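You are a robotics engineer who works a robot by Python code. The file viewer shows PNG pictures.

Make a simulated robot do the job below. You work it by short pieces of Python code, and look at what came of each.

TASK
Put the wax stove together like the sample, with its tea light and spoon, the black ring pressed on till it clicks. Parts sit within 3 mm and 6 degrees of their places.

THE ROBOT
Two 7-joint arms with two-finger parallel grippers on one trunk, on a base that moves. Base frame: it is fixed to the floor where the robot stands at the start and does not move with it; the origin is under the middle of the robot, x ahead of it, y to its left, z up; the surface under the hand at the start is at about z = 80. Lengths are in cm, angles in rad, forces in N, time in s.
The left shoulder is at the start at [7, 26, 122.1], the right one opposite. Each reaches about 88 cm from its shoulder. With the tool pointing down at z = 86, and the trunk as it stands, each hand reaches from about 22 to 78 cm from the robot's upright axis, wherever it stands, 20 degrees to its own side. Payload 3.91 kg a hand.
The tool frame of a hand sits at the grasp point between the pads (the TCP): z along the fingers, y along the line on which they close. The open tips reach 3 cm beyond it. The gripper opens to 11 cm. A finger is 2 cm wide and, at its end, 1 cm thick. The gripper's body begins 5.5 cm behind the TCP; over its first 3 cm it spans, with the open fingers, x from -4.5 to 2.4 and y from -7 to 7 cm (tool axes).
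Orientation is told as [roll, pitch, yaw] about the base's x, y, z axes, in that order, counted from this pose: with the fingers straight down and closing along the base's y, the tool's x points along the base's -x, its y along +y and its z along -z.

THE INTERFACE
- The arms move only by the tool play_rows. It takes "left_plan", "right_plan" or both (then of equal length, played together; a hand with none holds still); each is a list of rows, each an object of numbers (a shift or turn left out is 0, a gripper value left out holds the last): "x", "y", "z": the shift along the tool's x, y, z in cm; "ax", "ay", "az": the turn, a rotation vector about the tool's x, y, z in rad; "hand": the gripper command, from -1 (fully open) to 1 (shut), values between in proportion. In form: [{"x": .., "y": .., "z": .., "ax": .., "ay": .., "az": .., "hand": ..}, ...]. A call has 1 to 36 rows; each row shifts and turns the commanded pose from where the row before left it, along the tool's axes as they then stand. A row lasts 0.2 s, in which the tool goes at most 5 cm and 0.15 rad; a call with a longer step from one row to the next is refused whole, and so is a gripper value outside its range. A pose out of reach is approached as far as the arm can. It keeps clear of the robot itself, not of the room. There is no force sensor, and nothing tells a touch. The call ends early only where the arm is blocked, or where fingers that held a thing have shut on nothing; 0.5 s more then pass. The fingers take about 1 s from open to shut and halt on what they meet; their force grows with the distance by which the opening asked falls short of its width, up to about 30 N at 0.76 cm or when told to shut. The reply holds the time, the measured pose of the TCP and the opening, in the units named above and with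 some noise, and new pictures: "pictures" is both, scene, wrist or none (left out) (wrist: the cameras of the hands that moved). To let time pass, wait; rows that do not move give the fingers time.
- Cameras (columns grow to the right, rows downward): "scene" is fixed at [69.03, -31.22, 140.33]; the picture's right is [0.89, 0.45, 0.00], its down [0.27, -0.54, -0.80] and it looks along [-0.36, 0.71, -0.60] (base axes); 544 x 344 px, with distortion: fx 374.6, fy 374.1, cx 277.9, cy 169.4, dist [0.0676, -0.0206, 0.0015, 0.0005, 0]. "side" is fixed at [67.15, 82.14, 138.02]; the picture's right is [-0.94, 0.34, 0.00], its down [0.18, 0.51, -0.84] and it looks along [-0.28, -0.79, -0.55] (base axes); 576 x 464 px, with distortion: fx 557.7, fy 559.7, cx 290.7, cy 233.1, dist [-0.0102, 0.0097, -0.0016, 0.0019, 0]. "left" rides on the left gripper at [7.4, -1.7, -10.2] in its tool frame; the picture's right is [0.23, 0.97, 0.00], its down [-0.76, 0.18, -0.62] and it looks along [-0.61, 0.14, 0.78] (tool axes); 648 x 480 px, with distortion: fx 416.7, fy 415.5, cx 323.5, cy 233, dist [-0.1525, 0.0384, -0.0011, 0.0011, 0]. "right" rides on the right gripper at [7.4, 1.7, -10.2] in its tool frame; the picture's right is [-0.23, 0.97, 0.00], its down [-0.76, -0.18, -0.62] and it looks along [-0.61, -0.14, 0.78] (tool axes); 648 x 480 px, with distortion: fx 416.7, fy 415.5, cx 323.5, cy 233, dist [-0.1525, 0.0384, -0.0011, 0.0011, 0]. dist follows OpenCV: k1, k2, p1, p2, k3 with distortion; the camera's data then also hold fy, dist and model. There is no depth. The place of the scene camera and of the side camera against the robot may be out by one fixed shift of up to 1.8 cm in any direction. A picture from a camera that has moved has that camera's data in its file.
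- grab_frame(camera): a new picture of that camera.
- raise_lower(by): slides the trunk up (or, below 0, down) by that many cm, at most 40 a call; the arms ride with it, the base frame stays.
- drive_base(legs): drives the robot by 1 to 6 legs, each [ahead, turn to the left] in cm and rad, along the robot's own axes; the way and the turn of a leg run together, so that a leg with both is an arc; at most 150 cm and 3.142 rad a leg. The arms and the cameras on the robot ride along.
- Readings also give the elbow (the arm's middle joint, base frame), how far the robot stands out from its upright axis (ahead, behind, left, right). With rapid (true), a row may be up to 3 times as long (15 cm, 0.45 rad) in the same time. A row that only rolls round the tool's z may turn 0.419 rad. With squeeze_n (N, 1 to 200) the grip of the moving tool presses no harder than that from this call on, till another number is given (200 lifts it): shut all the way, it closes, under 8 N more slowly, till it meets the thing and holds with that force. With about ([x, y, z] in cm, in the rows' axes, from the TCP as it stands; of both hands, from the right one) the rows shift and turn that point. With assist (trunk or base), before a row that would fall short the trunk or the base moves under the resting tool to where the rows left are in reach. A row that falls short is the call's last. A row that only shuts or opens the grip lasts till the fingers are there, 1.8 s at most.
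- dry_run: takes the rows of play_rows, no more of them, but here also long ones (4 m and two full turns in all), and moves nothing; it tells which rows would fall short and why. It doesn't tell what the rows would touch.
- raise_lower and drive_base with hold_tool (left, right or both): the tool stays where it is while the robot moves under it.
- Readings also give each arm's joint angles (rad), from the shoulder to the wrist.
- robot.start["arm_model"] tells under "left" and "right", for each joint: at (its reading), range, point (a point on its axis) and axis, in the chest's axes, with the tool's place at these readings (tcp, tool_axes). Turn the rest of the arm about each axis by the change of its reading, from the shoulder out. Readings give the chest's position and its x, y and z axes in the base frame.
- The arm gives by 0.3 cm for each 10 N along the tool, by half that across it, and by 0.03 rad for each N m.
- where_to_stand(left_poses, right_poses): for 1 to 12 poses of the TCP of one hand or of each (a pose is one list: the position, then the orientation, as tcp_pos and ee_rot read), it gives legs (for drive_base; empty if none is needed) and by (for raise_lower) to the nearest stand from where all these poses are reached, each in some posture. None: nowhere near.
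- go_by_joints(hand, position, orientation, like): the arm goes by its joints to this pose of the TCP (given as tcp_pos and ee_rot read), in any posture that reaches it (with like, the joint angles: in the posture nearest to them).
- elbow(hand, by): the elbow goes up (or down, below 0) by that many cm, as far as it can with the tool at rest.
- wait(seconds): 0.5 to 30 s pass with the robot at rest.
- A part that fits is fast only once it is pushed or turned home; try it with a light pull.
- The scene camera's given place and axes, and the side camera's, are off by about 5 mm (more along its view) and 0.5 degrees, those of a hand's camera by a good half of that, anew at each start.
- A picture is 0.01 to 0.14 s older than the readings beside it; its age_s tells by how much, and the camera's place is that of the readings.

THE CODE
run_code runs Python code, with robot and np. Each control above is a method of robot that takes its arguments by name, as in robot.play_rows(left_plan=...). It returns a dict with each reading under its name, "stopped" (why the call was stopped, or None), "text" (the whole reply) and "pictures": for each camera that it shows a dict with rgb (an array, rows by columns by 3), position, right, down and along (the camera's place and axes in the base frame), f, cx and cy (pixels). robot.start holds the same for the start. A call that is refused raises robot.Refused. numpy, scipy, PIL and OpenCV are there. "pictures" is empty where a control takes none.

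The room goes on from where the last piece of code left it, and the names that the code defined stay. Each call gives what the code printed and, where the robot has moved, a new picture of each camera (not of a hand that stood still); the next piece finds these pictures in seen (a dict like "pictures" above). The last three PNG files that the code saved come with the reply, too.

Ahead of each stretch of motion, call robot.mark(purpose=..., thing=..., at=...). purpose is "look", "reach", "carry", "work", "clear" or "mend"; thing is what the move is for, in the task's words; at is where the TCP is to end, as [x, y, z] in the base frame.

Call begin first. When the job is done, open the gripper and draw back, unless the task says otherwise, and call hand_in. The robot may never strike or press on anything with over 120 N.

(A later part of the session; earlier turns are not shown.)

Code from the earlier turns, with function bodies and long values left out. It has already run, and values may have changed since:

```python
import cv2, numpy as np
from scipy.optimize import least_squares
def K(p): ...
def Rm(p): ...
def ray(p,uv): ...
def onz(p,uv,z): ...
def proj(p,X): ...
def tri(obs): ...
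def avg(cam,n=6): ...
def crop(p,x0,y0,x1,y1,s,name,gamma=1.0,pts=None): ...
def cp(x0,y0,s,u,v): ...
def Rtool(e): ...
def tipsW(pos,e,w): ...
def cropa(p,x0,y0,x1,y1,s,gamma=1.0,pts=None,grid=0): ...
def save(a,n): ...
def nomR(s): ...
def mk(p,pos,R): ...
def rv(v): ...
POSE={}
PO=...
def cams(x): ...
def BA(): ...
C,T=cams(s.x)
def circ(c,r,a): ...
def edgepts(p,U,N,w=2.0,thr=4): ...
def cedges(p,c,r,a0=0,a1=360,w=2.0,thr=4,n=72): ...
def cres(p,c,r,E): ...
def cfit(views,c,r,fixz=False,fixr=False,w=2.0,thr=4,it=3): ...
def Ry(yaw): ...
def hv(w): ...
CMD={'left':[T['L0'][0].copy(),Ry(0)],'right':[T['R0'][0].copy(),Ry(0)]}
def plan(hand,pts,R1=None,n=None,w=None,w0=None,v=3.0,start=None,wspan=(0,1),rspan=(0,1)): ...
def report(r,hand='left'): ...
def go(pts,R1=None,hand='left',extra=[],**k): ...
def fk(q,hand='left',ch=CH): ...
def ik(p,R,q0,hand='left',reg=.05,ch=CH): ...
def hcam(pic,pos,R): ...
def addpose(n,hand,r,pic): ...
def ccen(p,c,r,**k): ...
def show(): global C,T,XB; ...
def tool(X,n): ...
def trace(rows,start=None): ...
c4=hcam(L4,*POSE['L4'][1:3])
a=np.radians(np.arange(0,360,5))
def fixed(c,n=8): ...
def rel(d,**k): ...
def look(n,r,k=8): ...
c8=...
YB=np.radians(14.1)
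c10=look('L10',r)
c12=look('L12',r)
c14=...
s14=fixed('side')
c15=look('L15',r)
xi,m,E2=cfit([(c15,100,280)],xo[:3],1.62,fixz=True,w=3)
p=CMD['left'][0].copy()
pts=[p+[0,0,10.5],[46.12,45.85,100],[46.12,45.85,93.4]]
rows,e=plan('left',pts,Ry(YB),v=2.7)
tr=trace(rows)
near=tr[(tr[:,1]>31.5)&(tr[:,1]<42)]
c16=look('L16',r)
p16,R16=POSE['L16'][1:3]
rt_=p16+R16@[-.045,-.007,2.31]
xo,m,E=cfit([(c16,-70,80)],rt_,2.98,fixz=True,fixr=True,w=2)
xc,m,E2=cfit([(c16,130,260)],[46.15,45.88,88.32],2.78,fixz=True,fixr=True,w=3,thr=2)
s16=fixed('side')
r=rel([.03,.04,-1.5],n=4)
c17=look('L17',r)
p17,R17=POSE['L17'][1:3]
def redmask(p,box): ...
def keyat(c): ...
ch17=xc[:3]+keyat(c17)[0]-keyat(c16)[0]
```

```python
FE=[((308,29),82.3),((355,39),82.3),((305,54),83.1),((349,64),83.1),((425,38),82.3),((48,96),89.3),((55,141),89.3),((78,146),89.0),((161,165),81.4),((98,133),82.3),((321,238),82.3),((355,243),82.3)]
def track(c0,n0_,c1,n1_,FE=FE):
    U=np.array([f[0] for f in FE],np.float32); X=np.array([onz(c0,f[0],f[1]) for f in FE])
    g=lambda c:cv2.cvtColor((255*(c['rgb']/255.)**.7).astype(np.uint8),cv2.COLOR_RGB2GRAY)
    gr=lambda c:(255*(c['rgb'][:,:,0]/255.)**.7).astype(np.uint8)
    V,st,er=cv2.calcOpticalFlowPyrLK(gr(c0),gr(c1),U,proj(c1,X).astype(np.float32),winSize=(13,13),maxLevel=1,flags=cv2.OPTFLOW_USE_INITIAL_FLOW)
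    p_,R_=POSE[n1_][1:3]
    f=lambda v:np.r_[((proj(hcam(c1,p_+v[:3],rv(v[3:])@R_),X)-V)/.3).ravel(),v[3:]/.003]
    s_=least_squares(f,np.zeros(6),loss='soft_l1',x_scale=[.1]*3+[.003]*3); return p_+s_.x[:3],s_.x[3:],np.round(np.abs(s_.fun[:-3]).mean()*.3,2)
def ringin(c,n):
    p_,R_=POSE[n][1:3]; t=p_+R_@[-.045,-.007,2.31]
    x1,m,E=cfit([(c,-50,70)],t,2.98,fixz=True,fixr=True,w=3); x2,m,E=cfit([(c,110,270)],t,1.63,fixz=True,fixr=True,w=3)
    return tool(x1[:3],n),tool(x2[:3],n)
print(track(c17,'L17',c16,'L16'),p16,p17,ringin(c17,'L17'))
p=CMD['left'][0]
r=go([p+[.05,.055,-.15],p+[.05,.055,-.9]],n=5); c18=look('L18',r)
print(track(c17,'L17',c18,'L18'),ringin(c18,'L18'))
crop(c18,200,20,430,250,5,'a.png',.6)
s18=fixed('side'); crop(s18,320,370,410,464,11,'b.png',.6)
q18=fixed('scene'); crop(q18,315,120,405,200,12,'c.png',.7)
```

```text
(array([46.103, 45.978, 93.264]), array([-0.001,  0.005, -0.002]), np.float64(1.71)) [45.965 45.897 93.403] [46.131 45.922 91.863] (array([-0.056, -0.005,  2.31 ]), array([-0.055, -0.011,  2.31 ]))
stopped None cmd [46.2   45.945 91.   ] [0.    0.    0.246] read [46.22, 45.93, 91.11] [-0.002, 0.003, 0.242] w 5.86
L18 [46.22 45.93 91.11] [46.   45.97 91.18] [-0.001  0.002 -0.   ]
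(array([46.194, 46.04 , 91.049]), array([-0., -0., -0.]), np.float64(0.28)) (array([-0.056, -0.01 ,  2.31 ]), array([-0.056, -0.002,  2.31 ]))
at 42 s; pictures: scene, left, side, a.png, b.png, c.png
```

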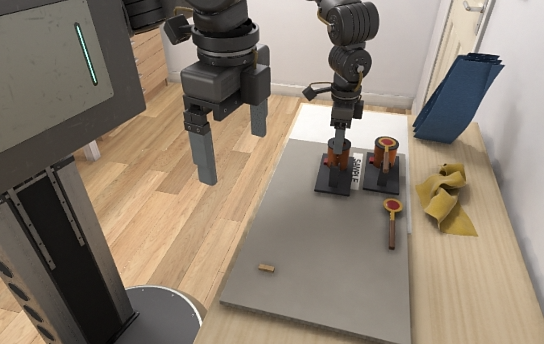

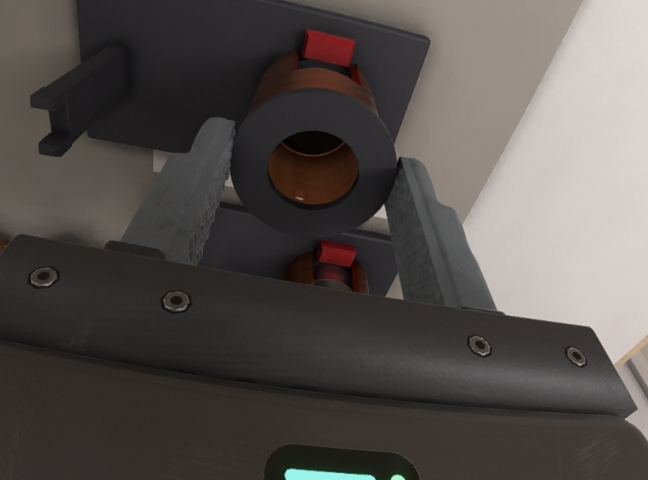

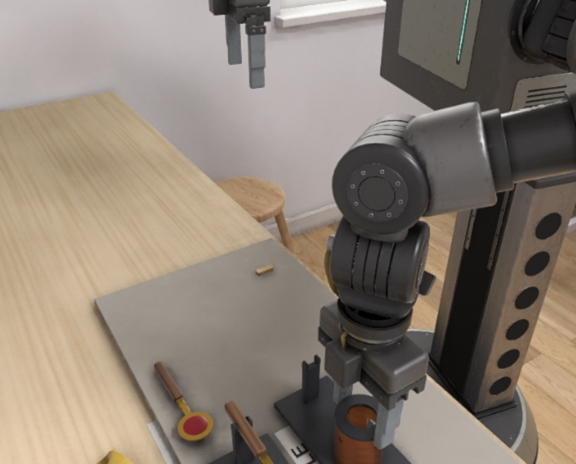

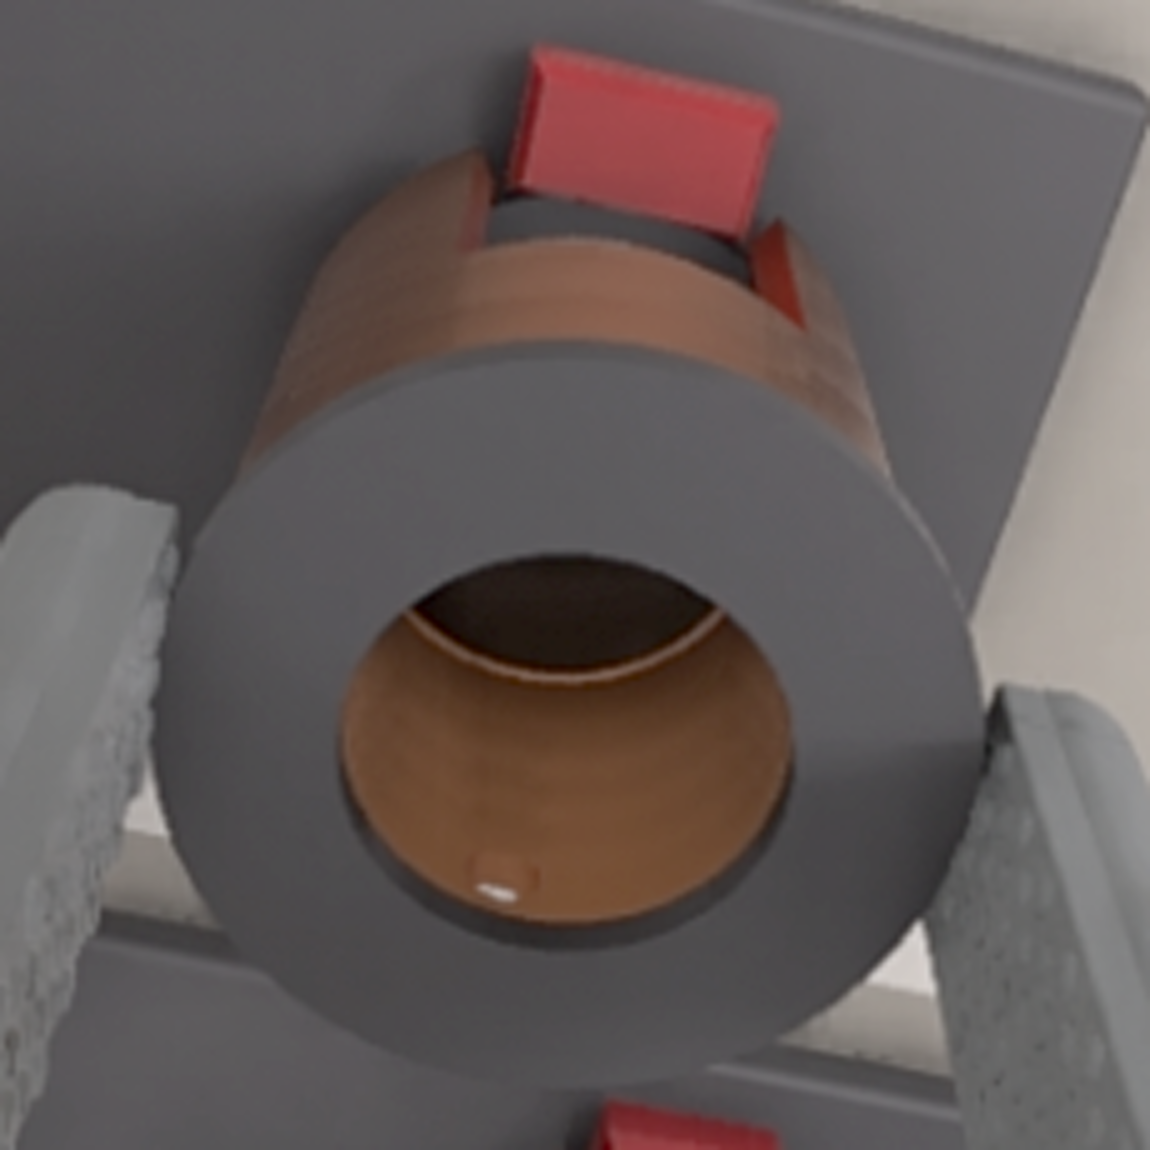

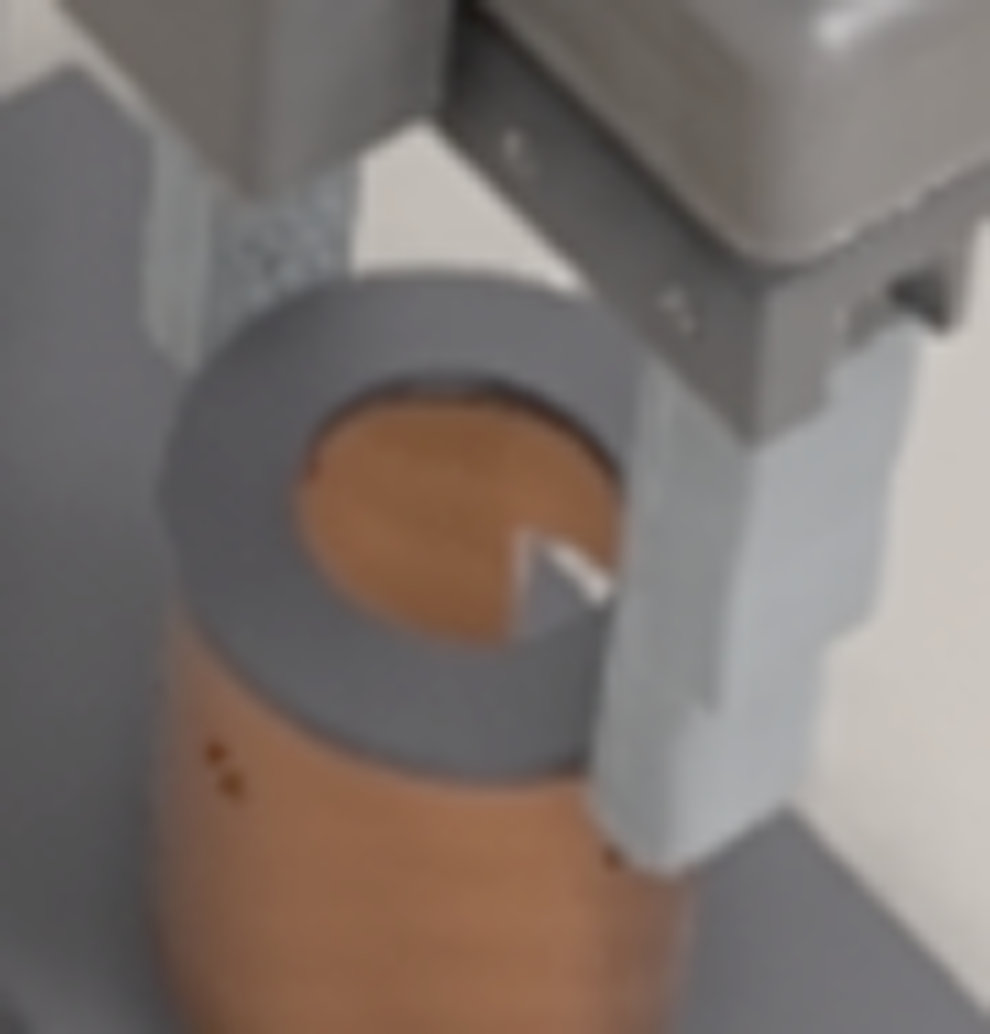

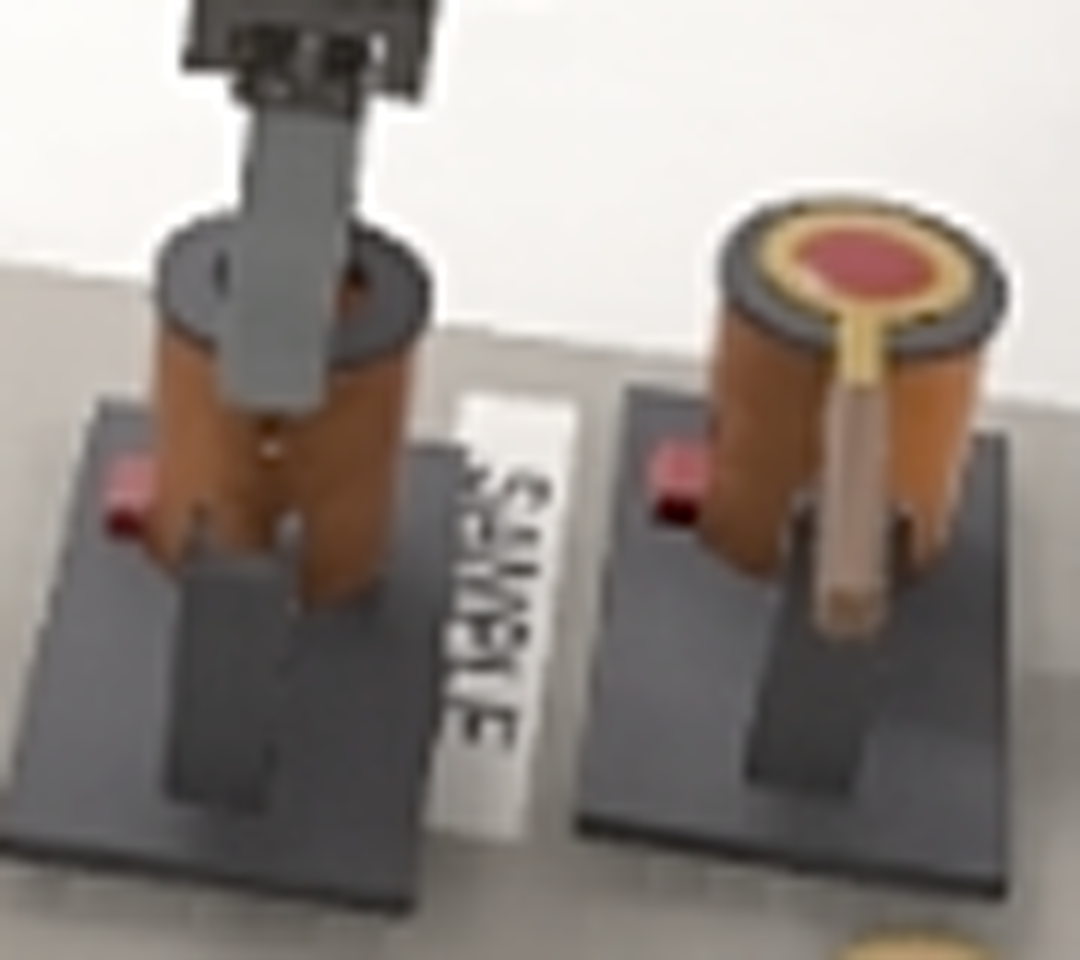

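```python
robot.mark(purpose='work',thing='black ring',at=[46.2,45.92,90.95])
r=rel([0,-.03,-1.1],n=6,extra=[{},{}]); c19=look('L19',r)
print(track(c17,'L17',c19,'L19'),ringin(c19,'L19'))
save(np.hstack([cropa(c,215,20,410,250,3,.6) for c in (c18,c19)]),'a.png')
s19=fixed('side'); save(np.hstack([cropa(c,325,385,405,464,7,.6) for c in (s18,s19)]),'b.png')
for q in(s18,s19): print(cfit([(q,-130,-70),(q,-40,-10)],[46.17,45.9,88.72],2.98,fixz=True,fixr=True,w=2,thr=2)[:2],cfit([(q,0,100)],[46.17,45.9,88.32],2.98,fixz=True,fixr=True,w=2,thr=2)[:2])
```

```text
stopped None cmd [46.2   45.915 89.9  ] [0.    0.    0.246] read [46.13, 45.94, 90.83] [0.004, -0.005, 0.246] w 5.86
L19 [46.13 45.94 90.83] [46.2  45.88 90.87] [0.001 0.001 0.   ]
(array([46.193, 45.978, 90.768]), array([-0.001,  0.   , -0.001]), np.float64(0.29)) (array([-0.198,  0.013,  2.311]), array([-0.122,  0.023,  2.311]))
(array([46.087, 45.856, 88.72 ,  2.98 ]), np.float64(0.10364656418078613)) (array([46.068, 45.871, 88.32 ,  2.98 ]), np.float64(0.09801372583665935))
(array([46.11, 45.9 , 88.72,  2.98]), np.float64(0.10005244106111424)) (array([46.121, 45.888, 88.32 ,  2.98 ]), np.float64(0.08489269643985564))
at 44 s; pictures: scene, side, a.png, b.png
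```

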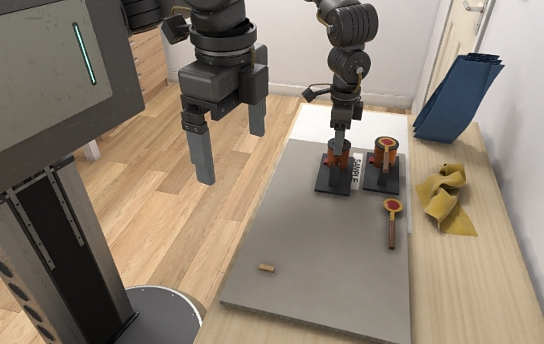

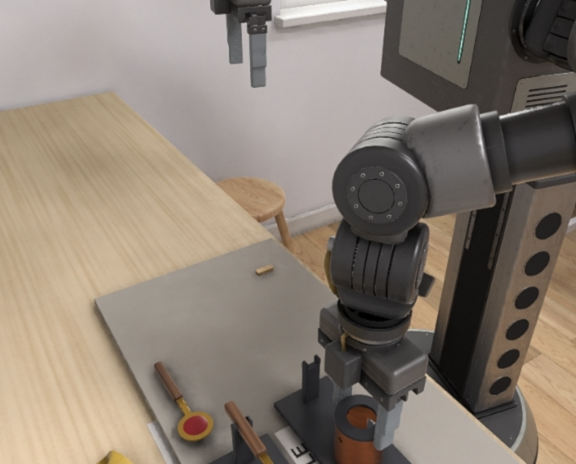

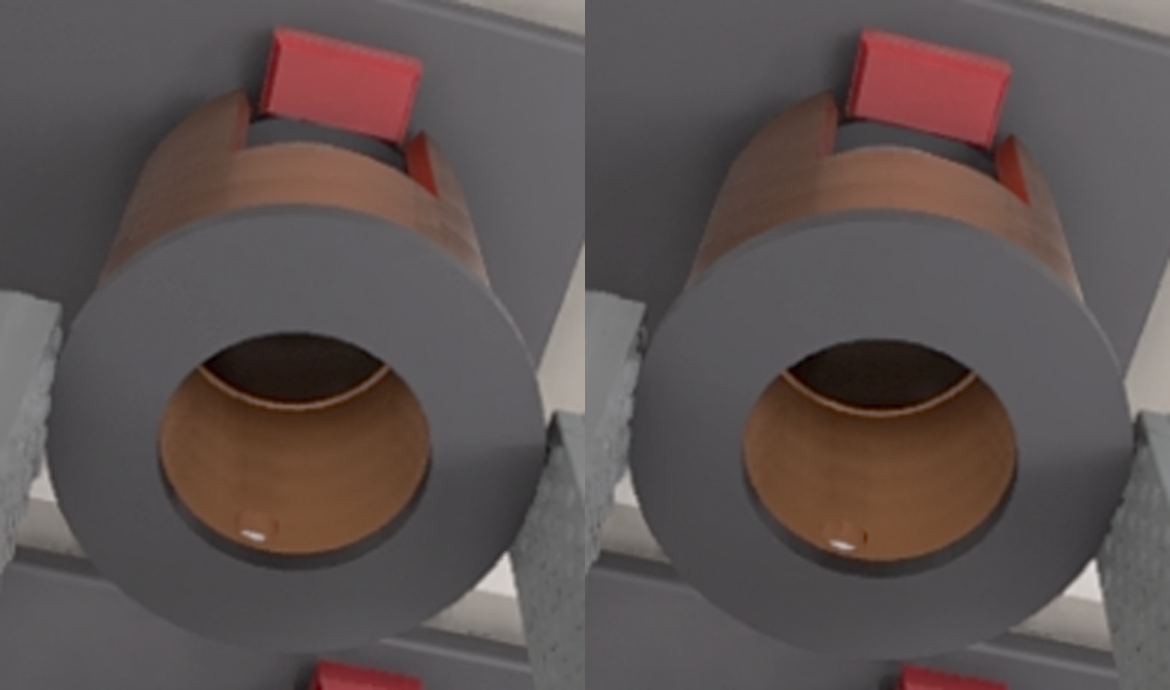

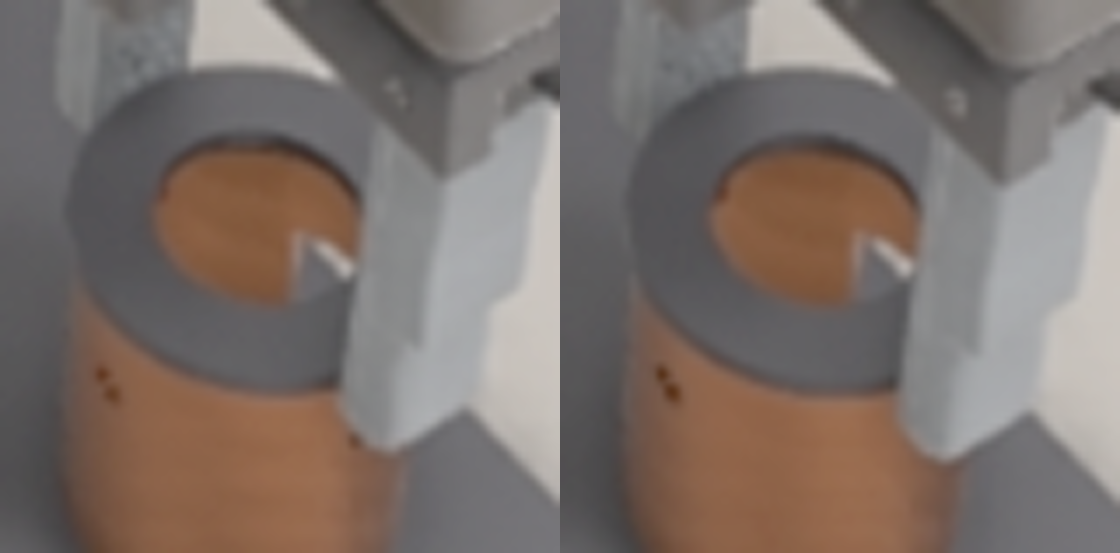

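```python
robot.mark(purpose='work',thing='black ring',at=[46.2,45.92,91.2])
r=rel([0,0,1.3],n=6); c20=look('L20',r)
print(track(c17,'L17',c20,'L20'),ringin(c20,'L20'))
save(np.hstack([cropa(c,215,20,410,250,3,.6) for c in (c18,c20)]),'a.png')
s20=fixed('side'); save(np.hstack([cropa(c,325,385,405,464,7,.6) for c in (s19,s20)]),'b.png')
for q in(s18,s19,s20): print(cfit([(q,-130,-70),(q,-40,-10)],[46.17,45.9,88.72],2.98,fixz=True,fixr=True,w=3,thr=2)[:2],cfit([(q,0,100)],[46.17,45.9,88.32],2.98,fixz=True,fixr=True,w=3,thr=2)[:2])
def darkc(p,x0,y0,x1,y1):
    g=p['rgb'][y0:y1,x0:x1,0].astype(float); g=np.clip(np.median(g,axis=0)[None]-g-4,0,None); yy,xx=np.mgrid[y0:y1,x0:x1]; return (g*xx).sum()/g.sum(),(g*yy).sum()/g.sum()
for q in(s16,s18,s19,s20): print('vent',darkc(q,337,433,344,448))
save(np.vstack([cropa(c,270,25,380,90,6,.6) for c in (c18,c19,c20)]),'c.png')
```

```text
stopped None cmd [46.2   45.915 91.2  ] [0.    0.    0.246] read [46.17, 45.95, 91.15] [0.001, 0.003, 0.243] w 5.86
L20 [46.17 45.95 91.15] [46.22 45.96 91.11] [0.001 0.001 0.001]
(array([46.213, 46.057, 91.061]), array([-0.001, -0.   , -0.001]), np.float64(0.4)) (array([-0.19,  0.  ,  2.31]), array([-0.124,  0.02 ,  2.31 ]))
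(array([46.087, 45.856, 88.72 ,  2.98 ]), np.float64(0.10364656501123336)) (array([46.068, 45.871, 88.32 ,  2.98 ]), np.float64(0.09943469709929831))
(array([46.11, 45.9 , 88.72,  2.98]), np.float64(0.10005244129874626)) (array([46.12 , 45.889, 88.32 ,  2.98 ]), np.float64(0.0874617269959356))
(array([46.01 , 45.761, 88.72 ,  2.98 ]), np.float64(0.10056703001284845)) (array([46.02 , 45.776, 88.32 ,  2.98 ]), np.float64(0.095918928522123))
vent (np.float64(340.4764397905759), np.float64(440.4450261780105))
vent (np.float64(340.92857142857144), np.float64(438.05))
vent (np.float64(340.8370607028754), np.float64(437.91693290734827))
vent (np.float64(340.53026634382564), np.float64(438.29782082324454))
at 45 s; pictures: scene, side, a.png, b.png, c.png
```

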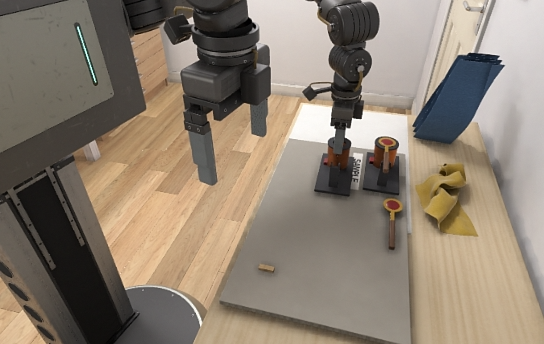

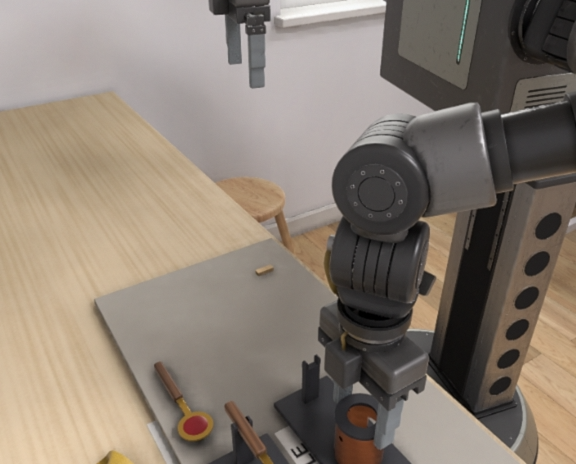

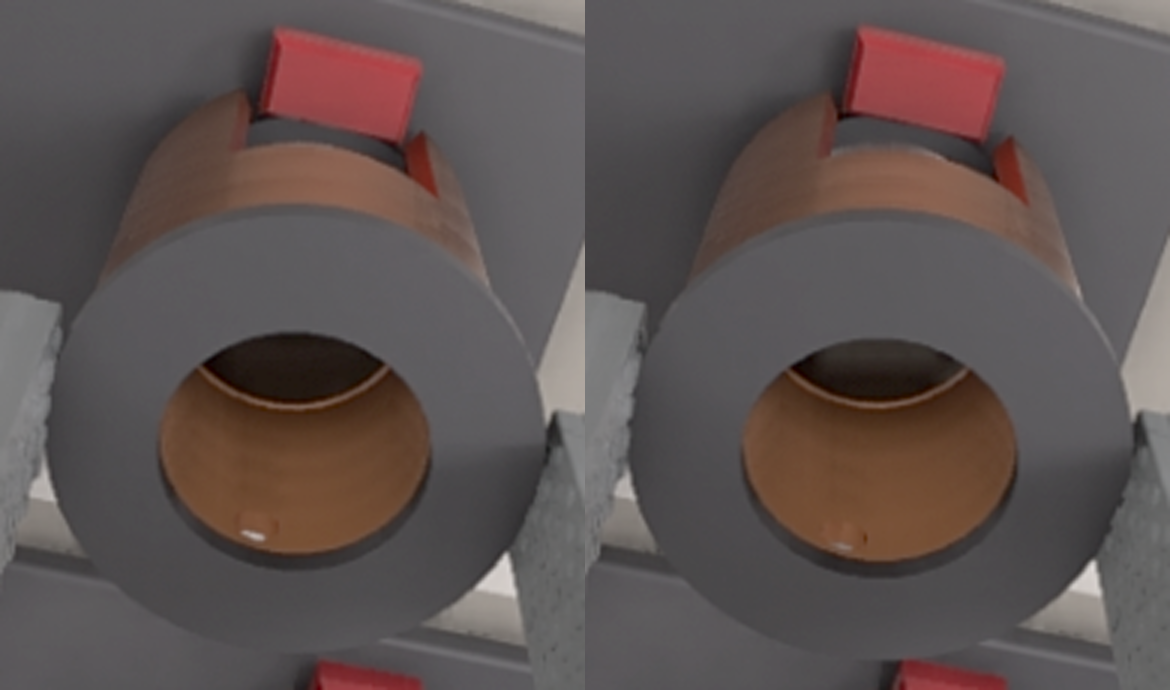

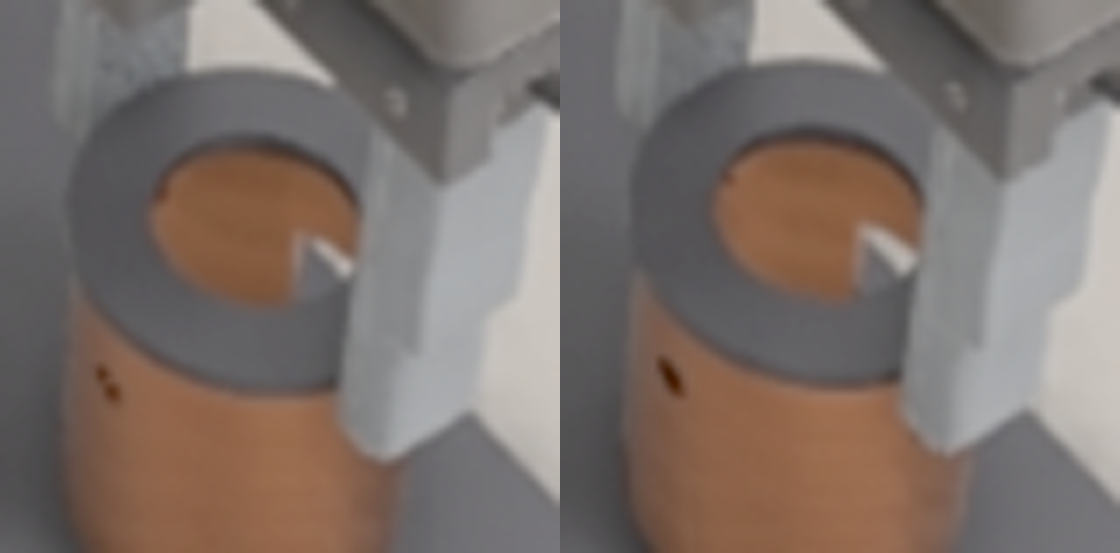

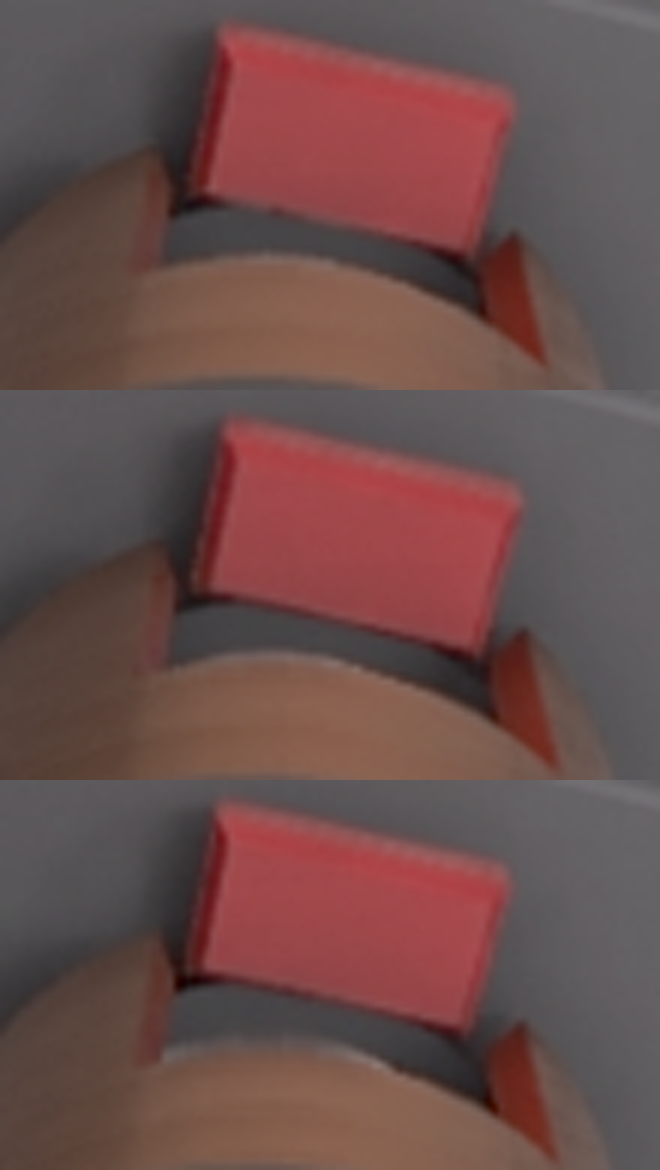

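```python
U=np.array([[301,199],[320,69],[296,52],[357,66],[355,41],[428,40],[32,100]],np.float32)
V,st,er=cv2.calcOpticalFlowPyrLK(c19['rgb'][:,:,0].copy(),c20['rgb'][:,:,0].copy(),U,None,winSize=(11,11),maxLevel=1); print(V-U)
robot.mark(purpose='carry',thing='black ring',at=[46.19,45.9,90.8])
r=rel([-.01,-.02,-.48],n=3)
p=CMD['left'][0].copy()
robot.mark(purpose='clear',thing='black ring',at=[float(v) for v in p])
r=robot.play_rows(left_plan=[{'hand':hv(7.4)}]); report(r)
c21=look('L21',r); crop(c21,200,20,430,250,5,'b.png',.6)
YS=np.radians(12.8-90)
pts=[p+[0,0,7.5],[64.33,30.3,98],[64.33,30.3,88.5]]
rows,e=plan('left',pts,Ry(YS),rspan=(.08,.92),n=19,w=3.5,w0=7.4,wspan=(.3,.8)); tr=trace(rows); print(tr,max(abs(w['az']) for w in rows))
r2_,e2=plan('left',[[64.33,30.3,84.7]],start=e)
r3_,e3=plan('left',[[64.33,30.3,97],[47.7,39.9,98],[47.7,39.9,91.3]],start=e2,n=12)
d=robot.dry_run(left_plan=rows+r2_+r3_)['text']; print(d)
if 'every row' in d:
    robot.mark(purpose='reach',thing='spoon',at=[64.33,30.3,84.7])
    r=robot.play_rows(left_plan=rows); CMD['left']=e; report(r); print(r['left_joint angles'])
    c22=look('L22',r); crop(c22,180,0,460,290,4,'a.png',.7)
```

```text
[[ 0.162  0.113]
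 [ 5.836  0.792]
 [-0.946 -1.669]
 [-1.795 -0.685]
 [-1.878 -1.465]
 [-2.83  -1.66 ]
 [ 4.687 -4.569]]
stopped None cmd [46.19  45.895 90.72 ] [0.    0.    0.246] read [46.24, 46.07, 90.76] [0.003, -0.001, 0.241] w 5.86
stopped None cmd [46.19  45.895 90.72 ] [0.    0.    0.246] read [46.16, 45.79, 90.95] [0.004, -0.001, 0.241] w 7.34
L21 [46.16 45.79 90.95] [46.11 45.87 90.86] [ 0.004  0.    -0.001]
[[46.193 45.892 90.988]
 [46.236 45.855 91.751]
 [46.423 45.695 92.928]
 [46.92  45.267 94.364]
 [47.88  44.442 95.777]
 [49.287 43.232 96.887]
 [50.999 41.76  97.607]
 [52.886 40.138 97.99 ]
 [54.861 38.441 98.111]
 [56.858 36.724 98.01 ]
 [58.81  35.046 97.608]
 [60.619 33.49  96.811]
 [62.144 32.179 95.564]
 [63.24  31.237 93.958]
 [63.883 30.685 92.256]
 [64.189 30.422 90.726]
 [64.302 30.324 89.532]
 [64.328 30.302 88.768]
 [64.33  30.3   88.5  ]] 0.14956770138450665
every row is in reach
stopped None cmd [64.33 30.3  88.5 ] [ 0.     0.    -1.347] read [64.21, 30.4, 88.53] [-0.003, 0.002, -1.342] w 3.55
[1.67, 0.384, -2.173, 1.082, -1.103, 0.337, 0.979]
L22 [64.21 30.4  88.53] [64.35 30.53 88.61] [ 0.002  0.002 -0.001]
at 51 s; pictures: scene, left, side, b.png, a.png
```

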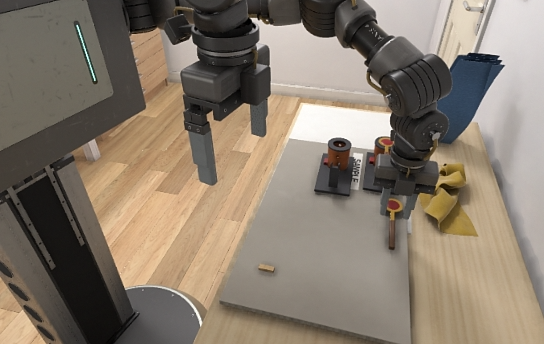

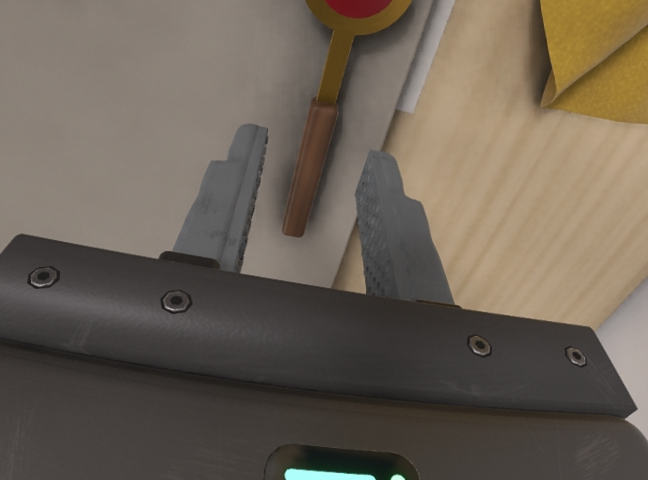

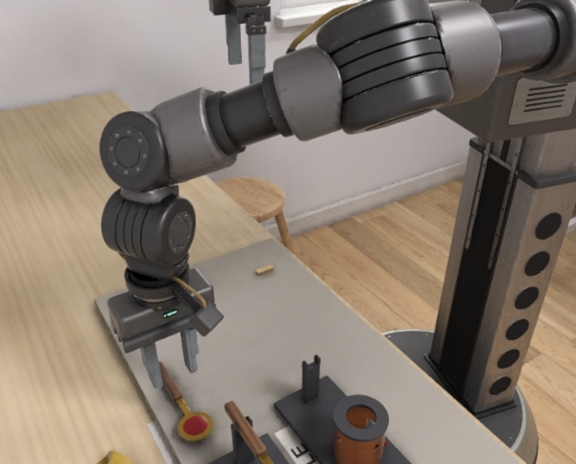

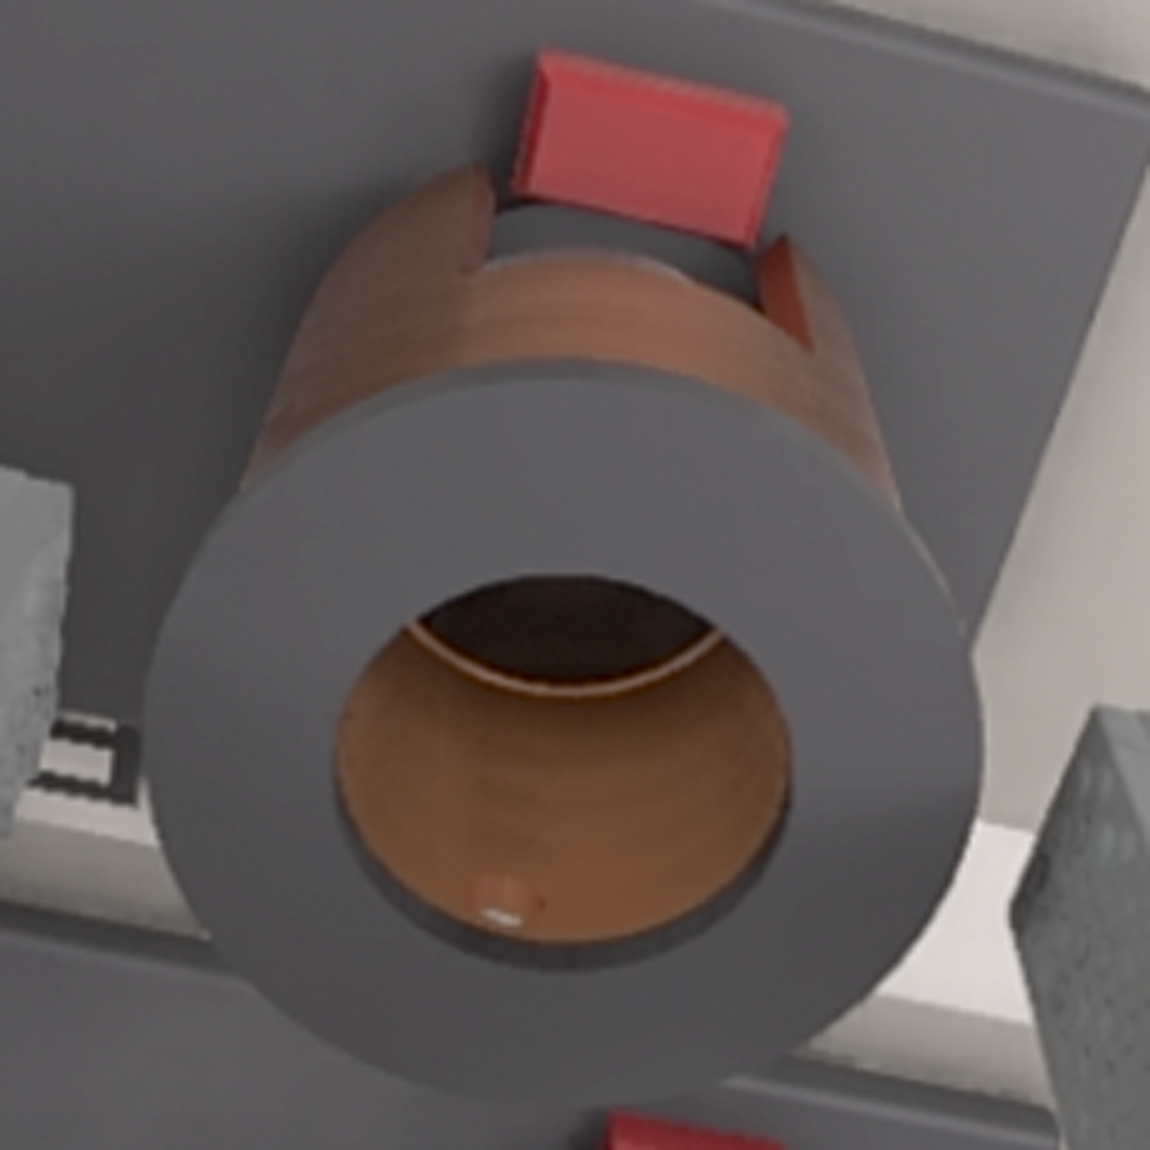

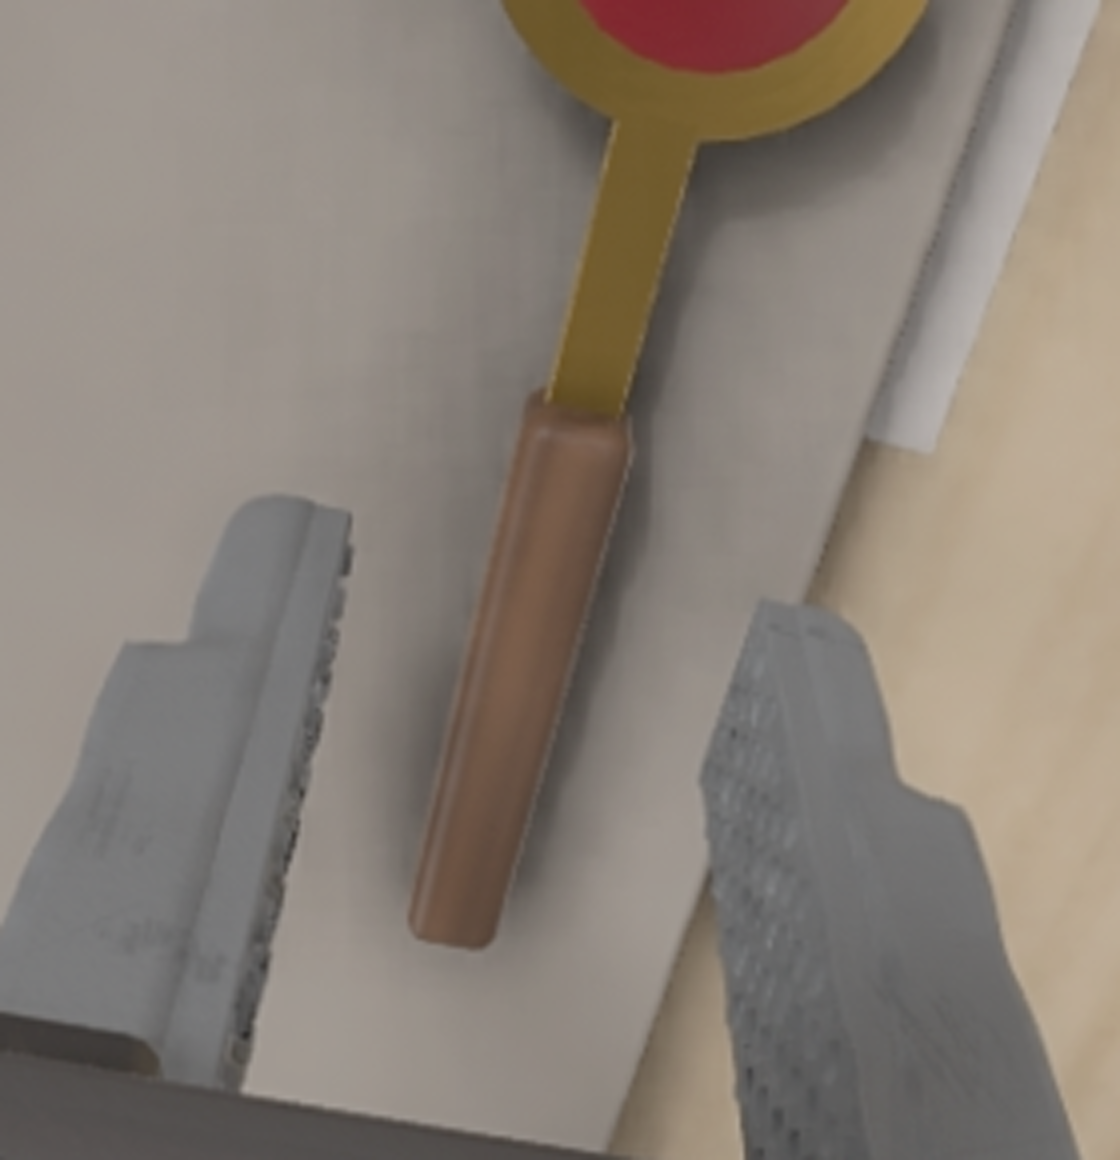

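```python
cL1=C['L1']
save(np.vstack([cropa(cL1,295,190,455,250,7,.7),cropa(c8,488,220,648,270,7,.7),cropa(c14,488,280,648,340,7,.7)]),'a.png')
save(np.hstack([cropa(c18,20,75,100,165,7,.5),cropa(c16,55,55,135,145,7,.5)]),'b.png')
s22=fixed('side'); q22=fixed('scene')
crop(q22,315,125,410,255,9,'c.png',.7)
print('ring',cfit([(s22,-170,-20),(q22,40,180),(c21,-60,80)],[46.17,45.9,88.72],2.98,w=2,thr=2)[:2])
print('ring c21',cfit([(c21,-60,80)],[46.17,45.9,88.72],2.98,fixz=True,w=4,thr=2)[:2])
print('ring s22',cfit([(s22,-130,-70),(s22,-40,-10)],[46.17,45.9,88.72],2.98,fixz=True,fixr=True,w=3,thr=2)[:2],cfit([(s22,0,100)],[46.17,45.9,88.32],2.98,fixz=True,fixr=True,w=3,thr=2)[:2])
print('wax',cfit([(c22,-130,-30)],[62.95,36.36,82.66],1.45,fixz=True,fixr=True,w=5)[:2])
```

```text
ring (array([46.305, 45.858, 88.793,  2.949]), np.float64(0.18243102707101977))
ring c21 (array([46.318, 45.859, 88.72 ,  2.989]), np.float64(0.10231208283653612))
ring s22 (array([46.241, 45.886, 88.72 ,  2.98 ]), np.float64(0.10038796384532042)) (array([45.968, 45.864, 88.32 ,  2.98 ]), np.float64(0.5082886753452429))
wax (array([63.019, 36.48 , 82.66 ,  1.45 ]), np.float64(0.10025455973753858))
at 51 s; pictures: a.png, b.png, c.png
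```

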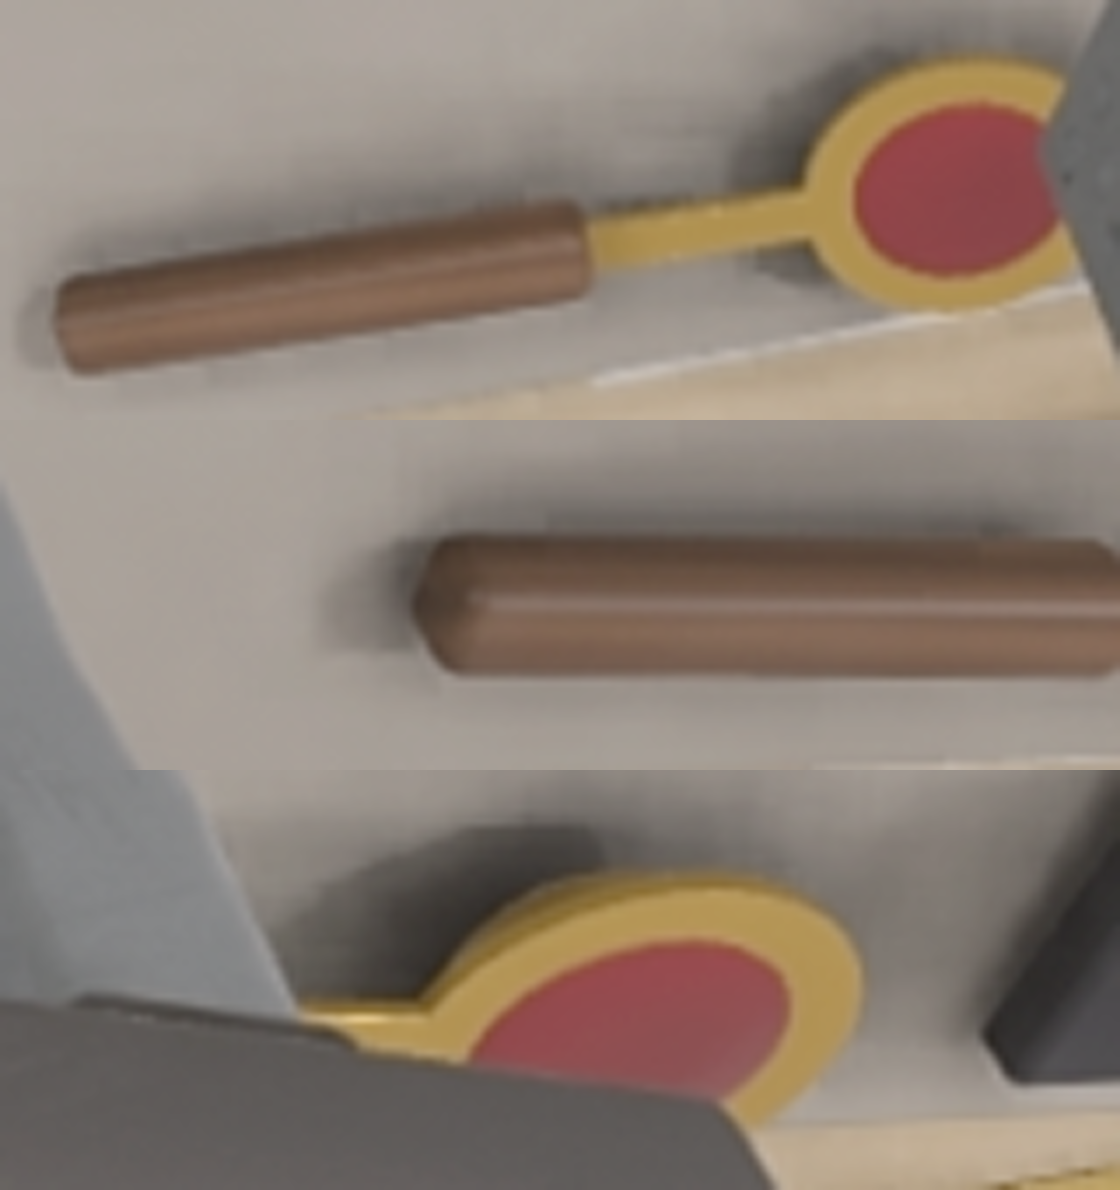

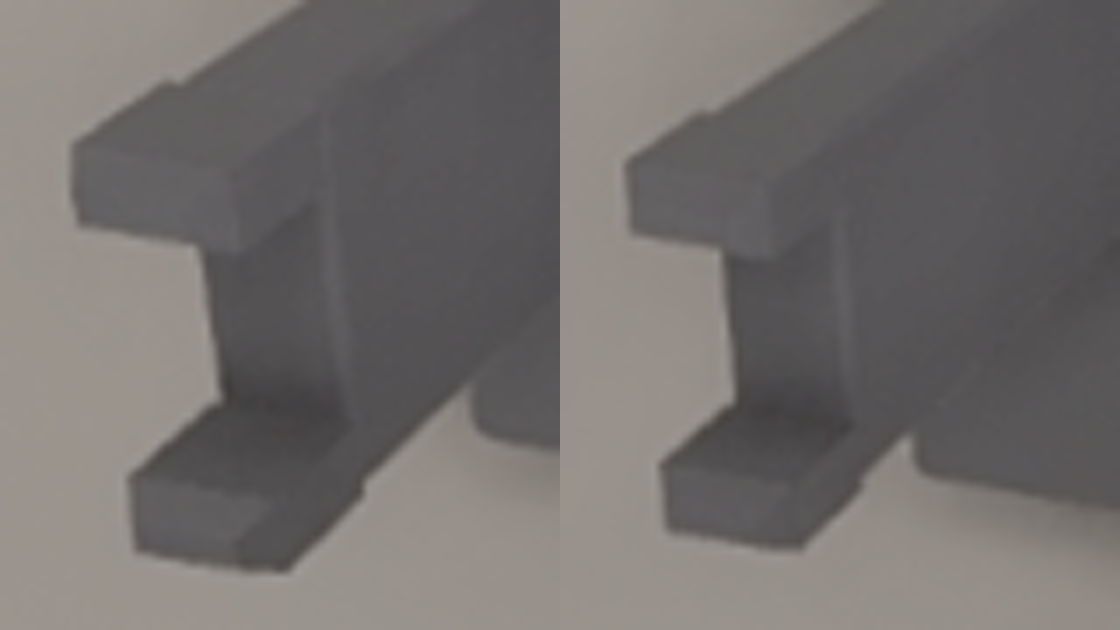

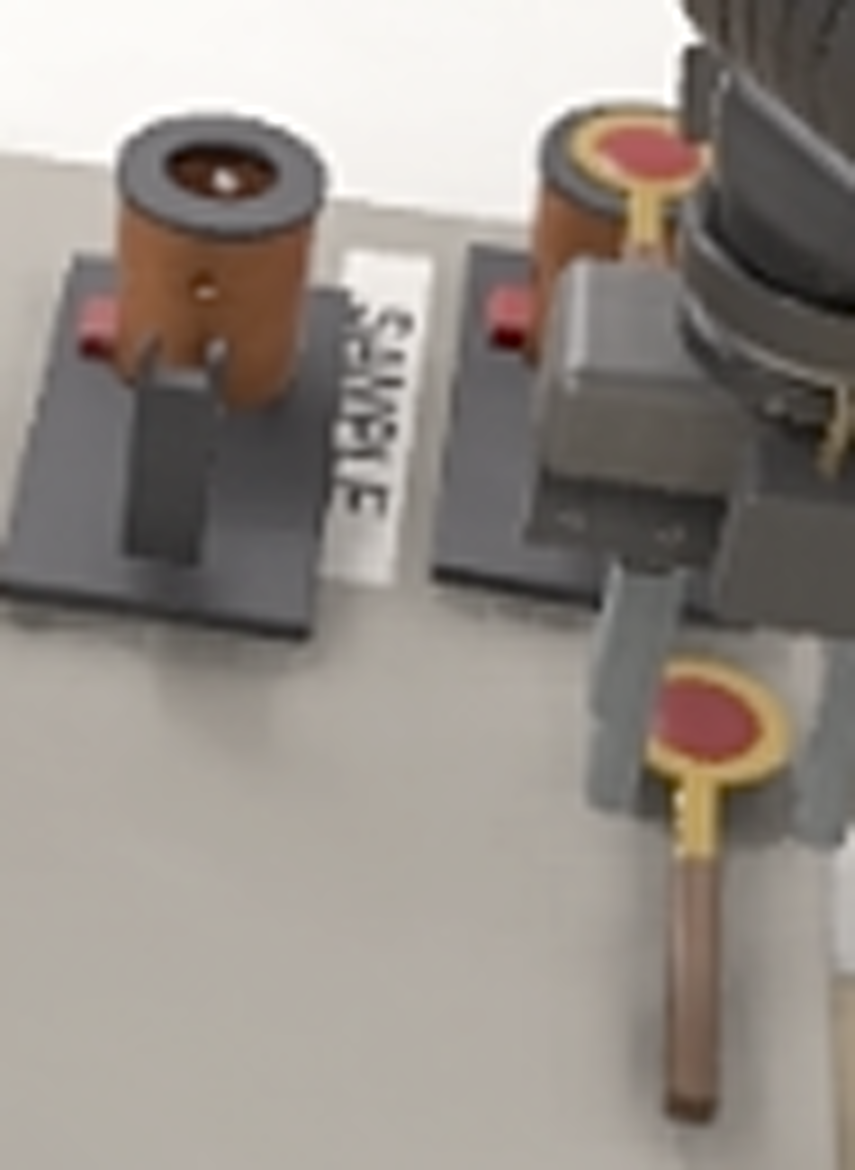

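```python
# handle axis from silhouettes (centres of the end faces)
he=tri([(cL1,cp(295,190,7,62,326)),(c8,cp(488,220,7,440,605-420)),(c22,cp(180,0,4,451,928)),(C['side'],cp(140,330,4,72,137)),(C['scene'],cp(300,125,8,734,985))]); print('end',he)
hs=tri([(cL1,cp(295,190,7,586,248)),(c22,cp(180,0,4,581,411)),(C['side'],cp(140,330,4,155,274))]); print('start',hs)
bw=tri([(cL1,ccen(cL1,[62.94,36.36,82.68],1.45,w=3,fixr=True)),(C['L0'],ccen(C['L0'],[62.94,36.36,82.68],1.45,w=3)),(c22,proj(c22,[63.019,36.48,82.66])[0]),(C['side'],PO['spoon']['side']),(C['scene'],PO['spoon']['scene'])]); print('bowl',bw)
for A_,B_ in[(he[0],hs[0]),(he[0],bw[0])]:
    d=B_-A_; print(np.linalg.norm(d),np.degrees(np.arctan2(-d[0],d[1])),np.degrees(np.arcsin(d[2]/np.linalg.norm(d))))
print('c22',[tool(onz(c22,cp(180,0,4,*u),z),'L22') for u,z in[((451,928),81.9),((581,411),82.3),((656,131),82.5),((587,406),82.4)]],tool([63.019,36.48,82.66],'L22'))
for z in(89.2,89.3): print(z,onz(c18,[cp(20,75,7,157,200),cp(20,75,7,212,525)],z),onz(c16,[cp(55,55,7,700-560,210),cp(55,55,7,735-560,506)],z),onz(C['side'],[cp(290,345,9,247,108),cp(290,345,9,135,160)],z),sep='\n')
print('floor',[onz(c18,cp(20,75,7,290,413),z) for z in(88.2,88.3,88.4)])
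save(np.hstack([cropa(c,325,385,405,464,7,.6) for c in (s14,s22)]),'a.png')
```

```text
end (array([65.754, 24.278, 81.947]), [array([0.1, 0.4]), array([0.7, 0.7]), array([-2.3,  0.7]), array([-0.2,  0.7]), array([-0. ,  0.3])])
start (array([64.11 , 31.493, 82.436]), [array([0.5, 0.3]), array([-1.7,  2.3]), array([0.1, 0.7])])
bowl (array([62.976, 36.398, 82.753]), [array([0.5, 0.2]), array([0.5, 0.1]), array([-2. ,  1.9]), array([-0.2, -0. ]), array([-0. ,  0.1])])
7.416743351399639 12.841428139998364 3.779729164594572
12.46076893198874 12.912008364527203 3.7067413819469888
c22 [array([-6.307,  0.201,  6.64 ]), array([1.118, 0.184, 6.25 ]), array([4.092, 0.199, 6.054]), array([1.223, 0.222, 6.15 ])] [6.159 0.193 5.897]
89.2
[[47.603 36.616 89.2  ]
 [49.299 37.063 89.2  ]]
[[47.575 36.61  89.2  ]
 [49.274 37.069 89.2  ]]
[[47.602 36.605 89.2  ]
 [49.344 36.99  89.2  ]]
89.3
[[47.537 36.665 89.3  ]
 [49.22  37.109 89.3  ]]
[[47.519 36.652 89.3  ]
 [49.206 37.108 89.3  ]]
[[47.641 36.696 89.3  ]
 [49.38  37.08  89.3  ]]
floor [array([49.19 , 36.956, 88.2  ]), array([49.118, 36.999, 88.3  ]), array([49.046, 37.042, 88.4  ])]
at 51 s; pictures: a.png
```

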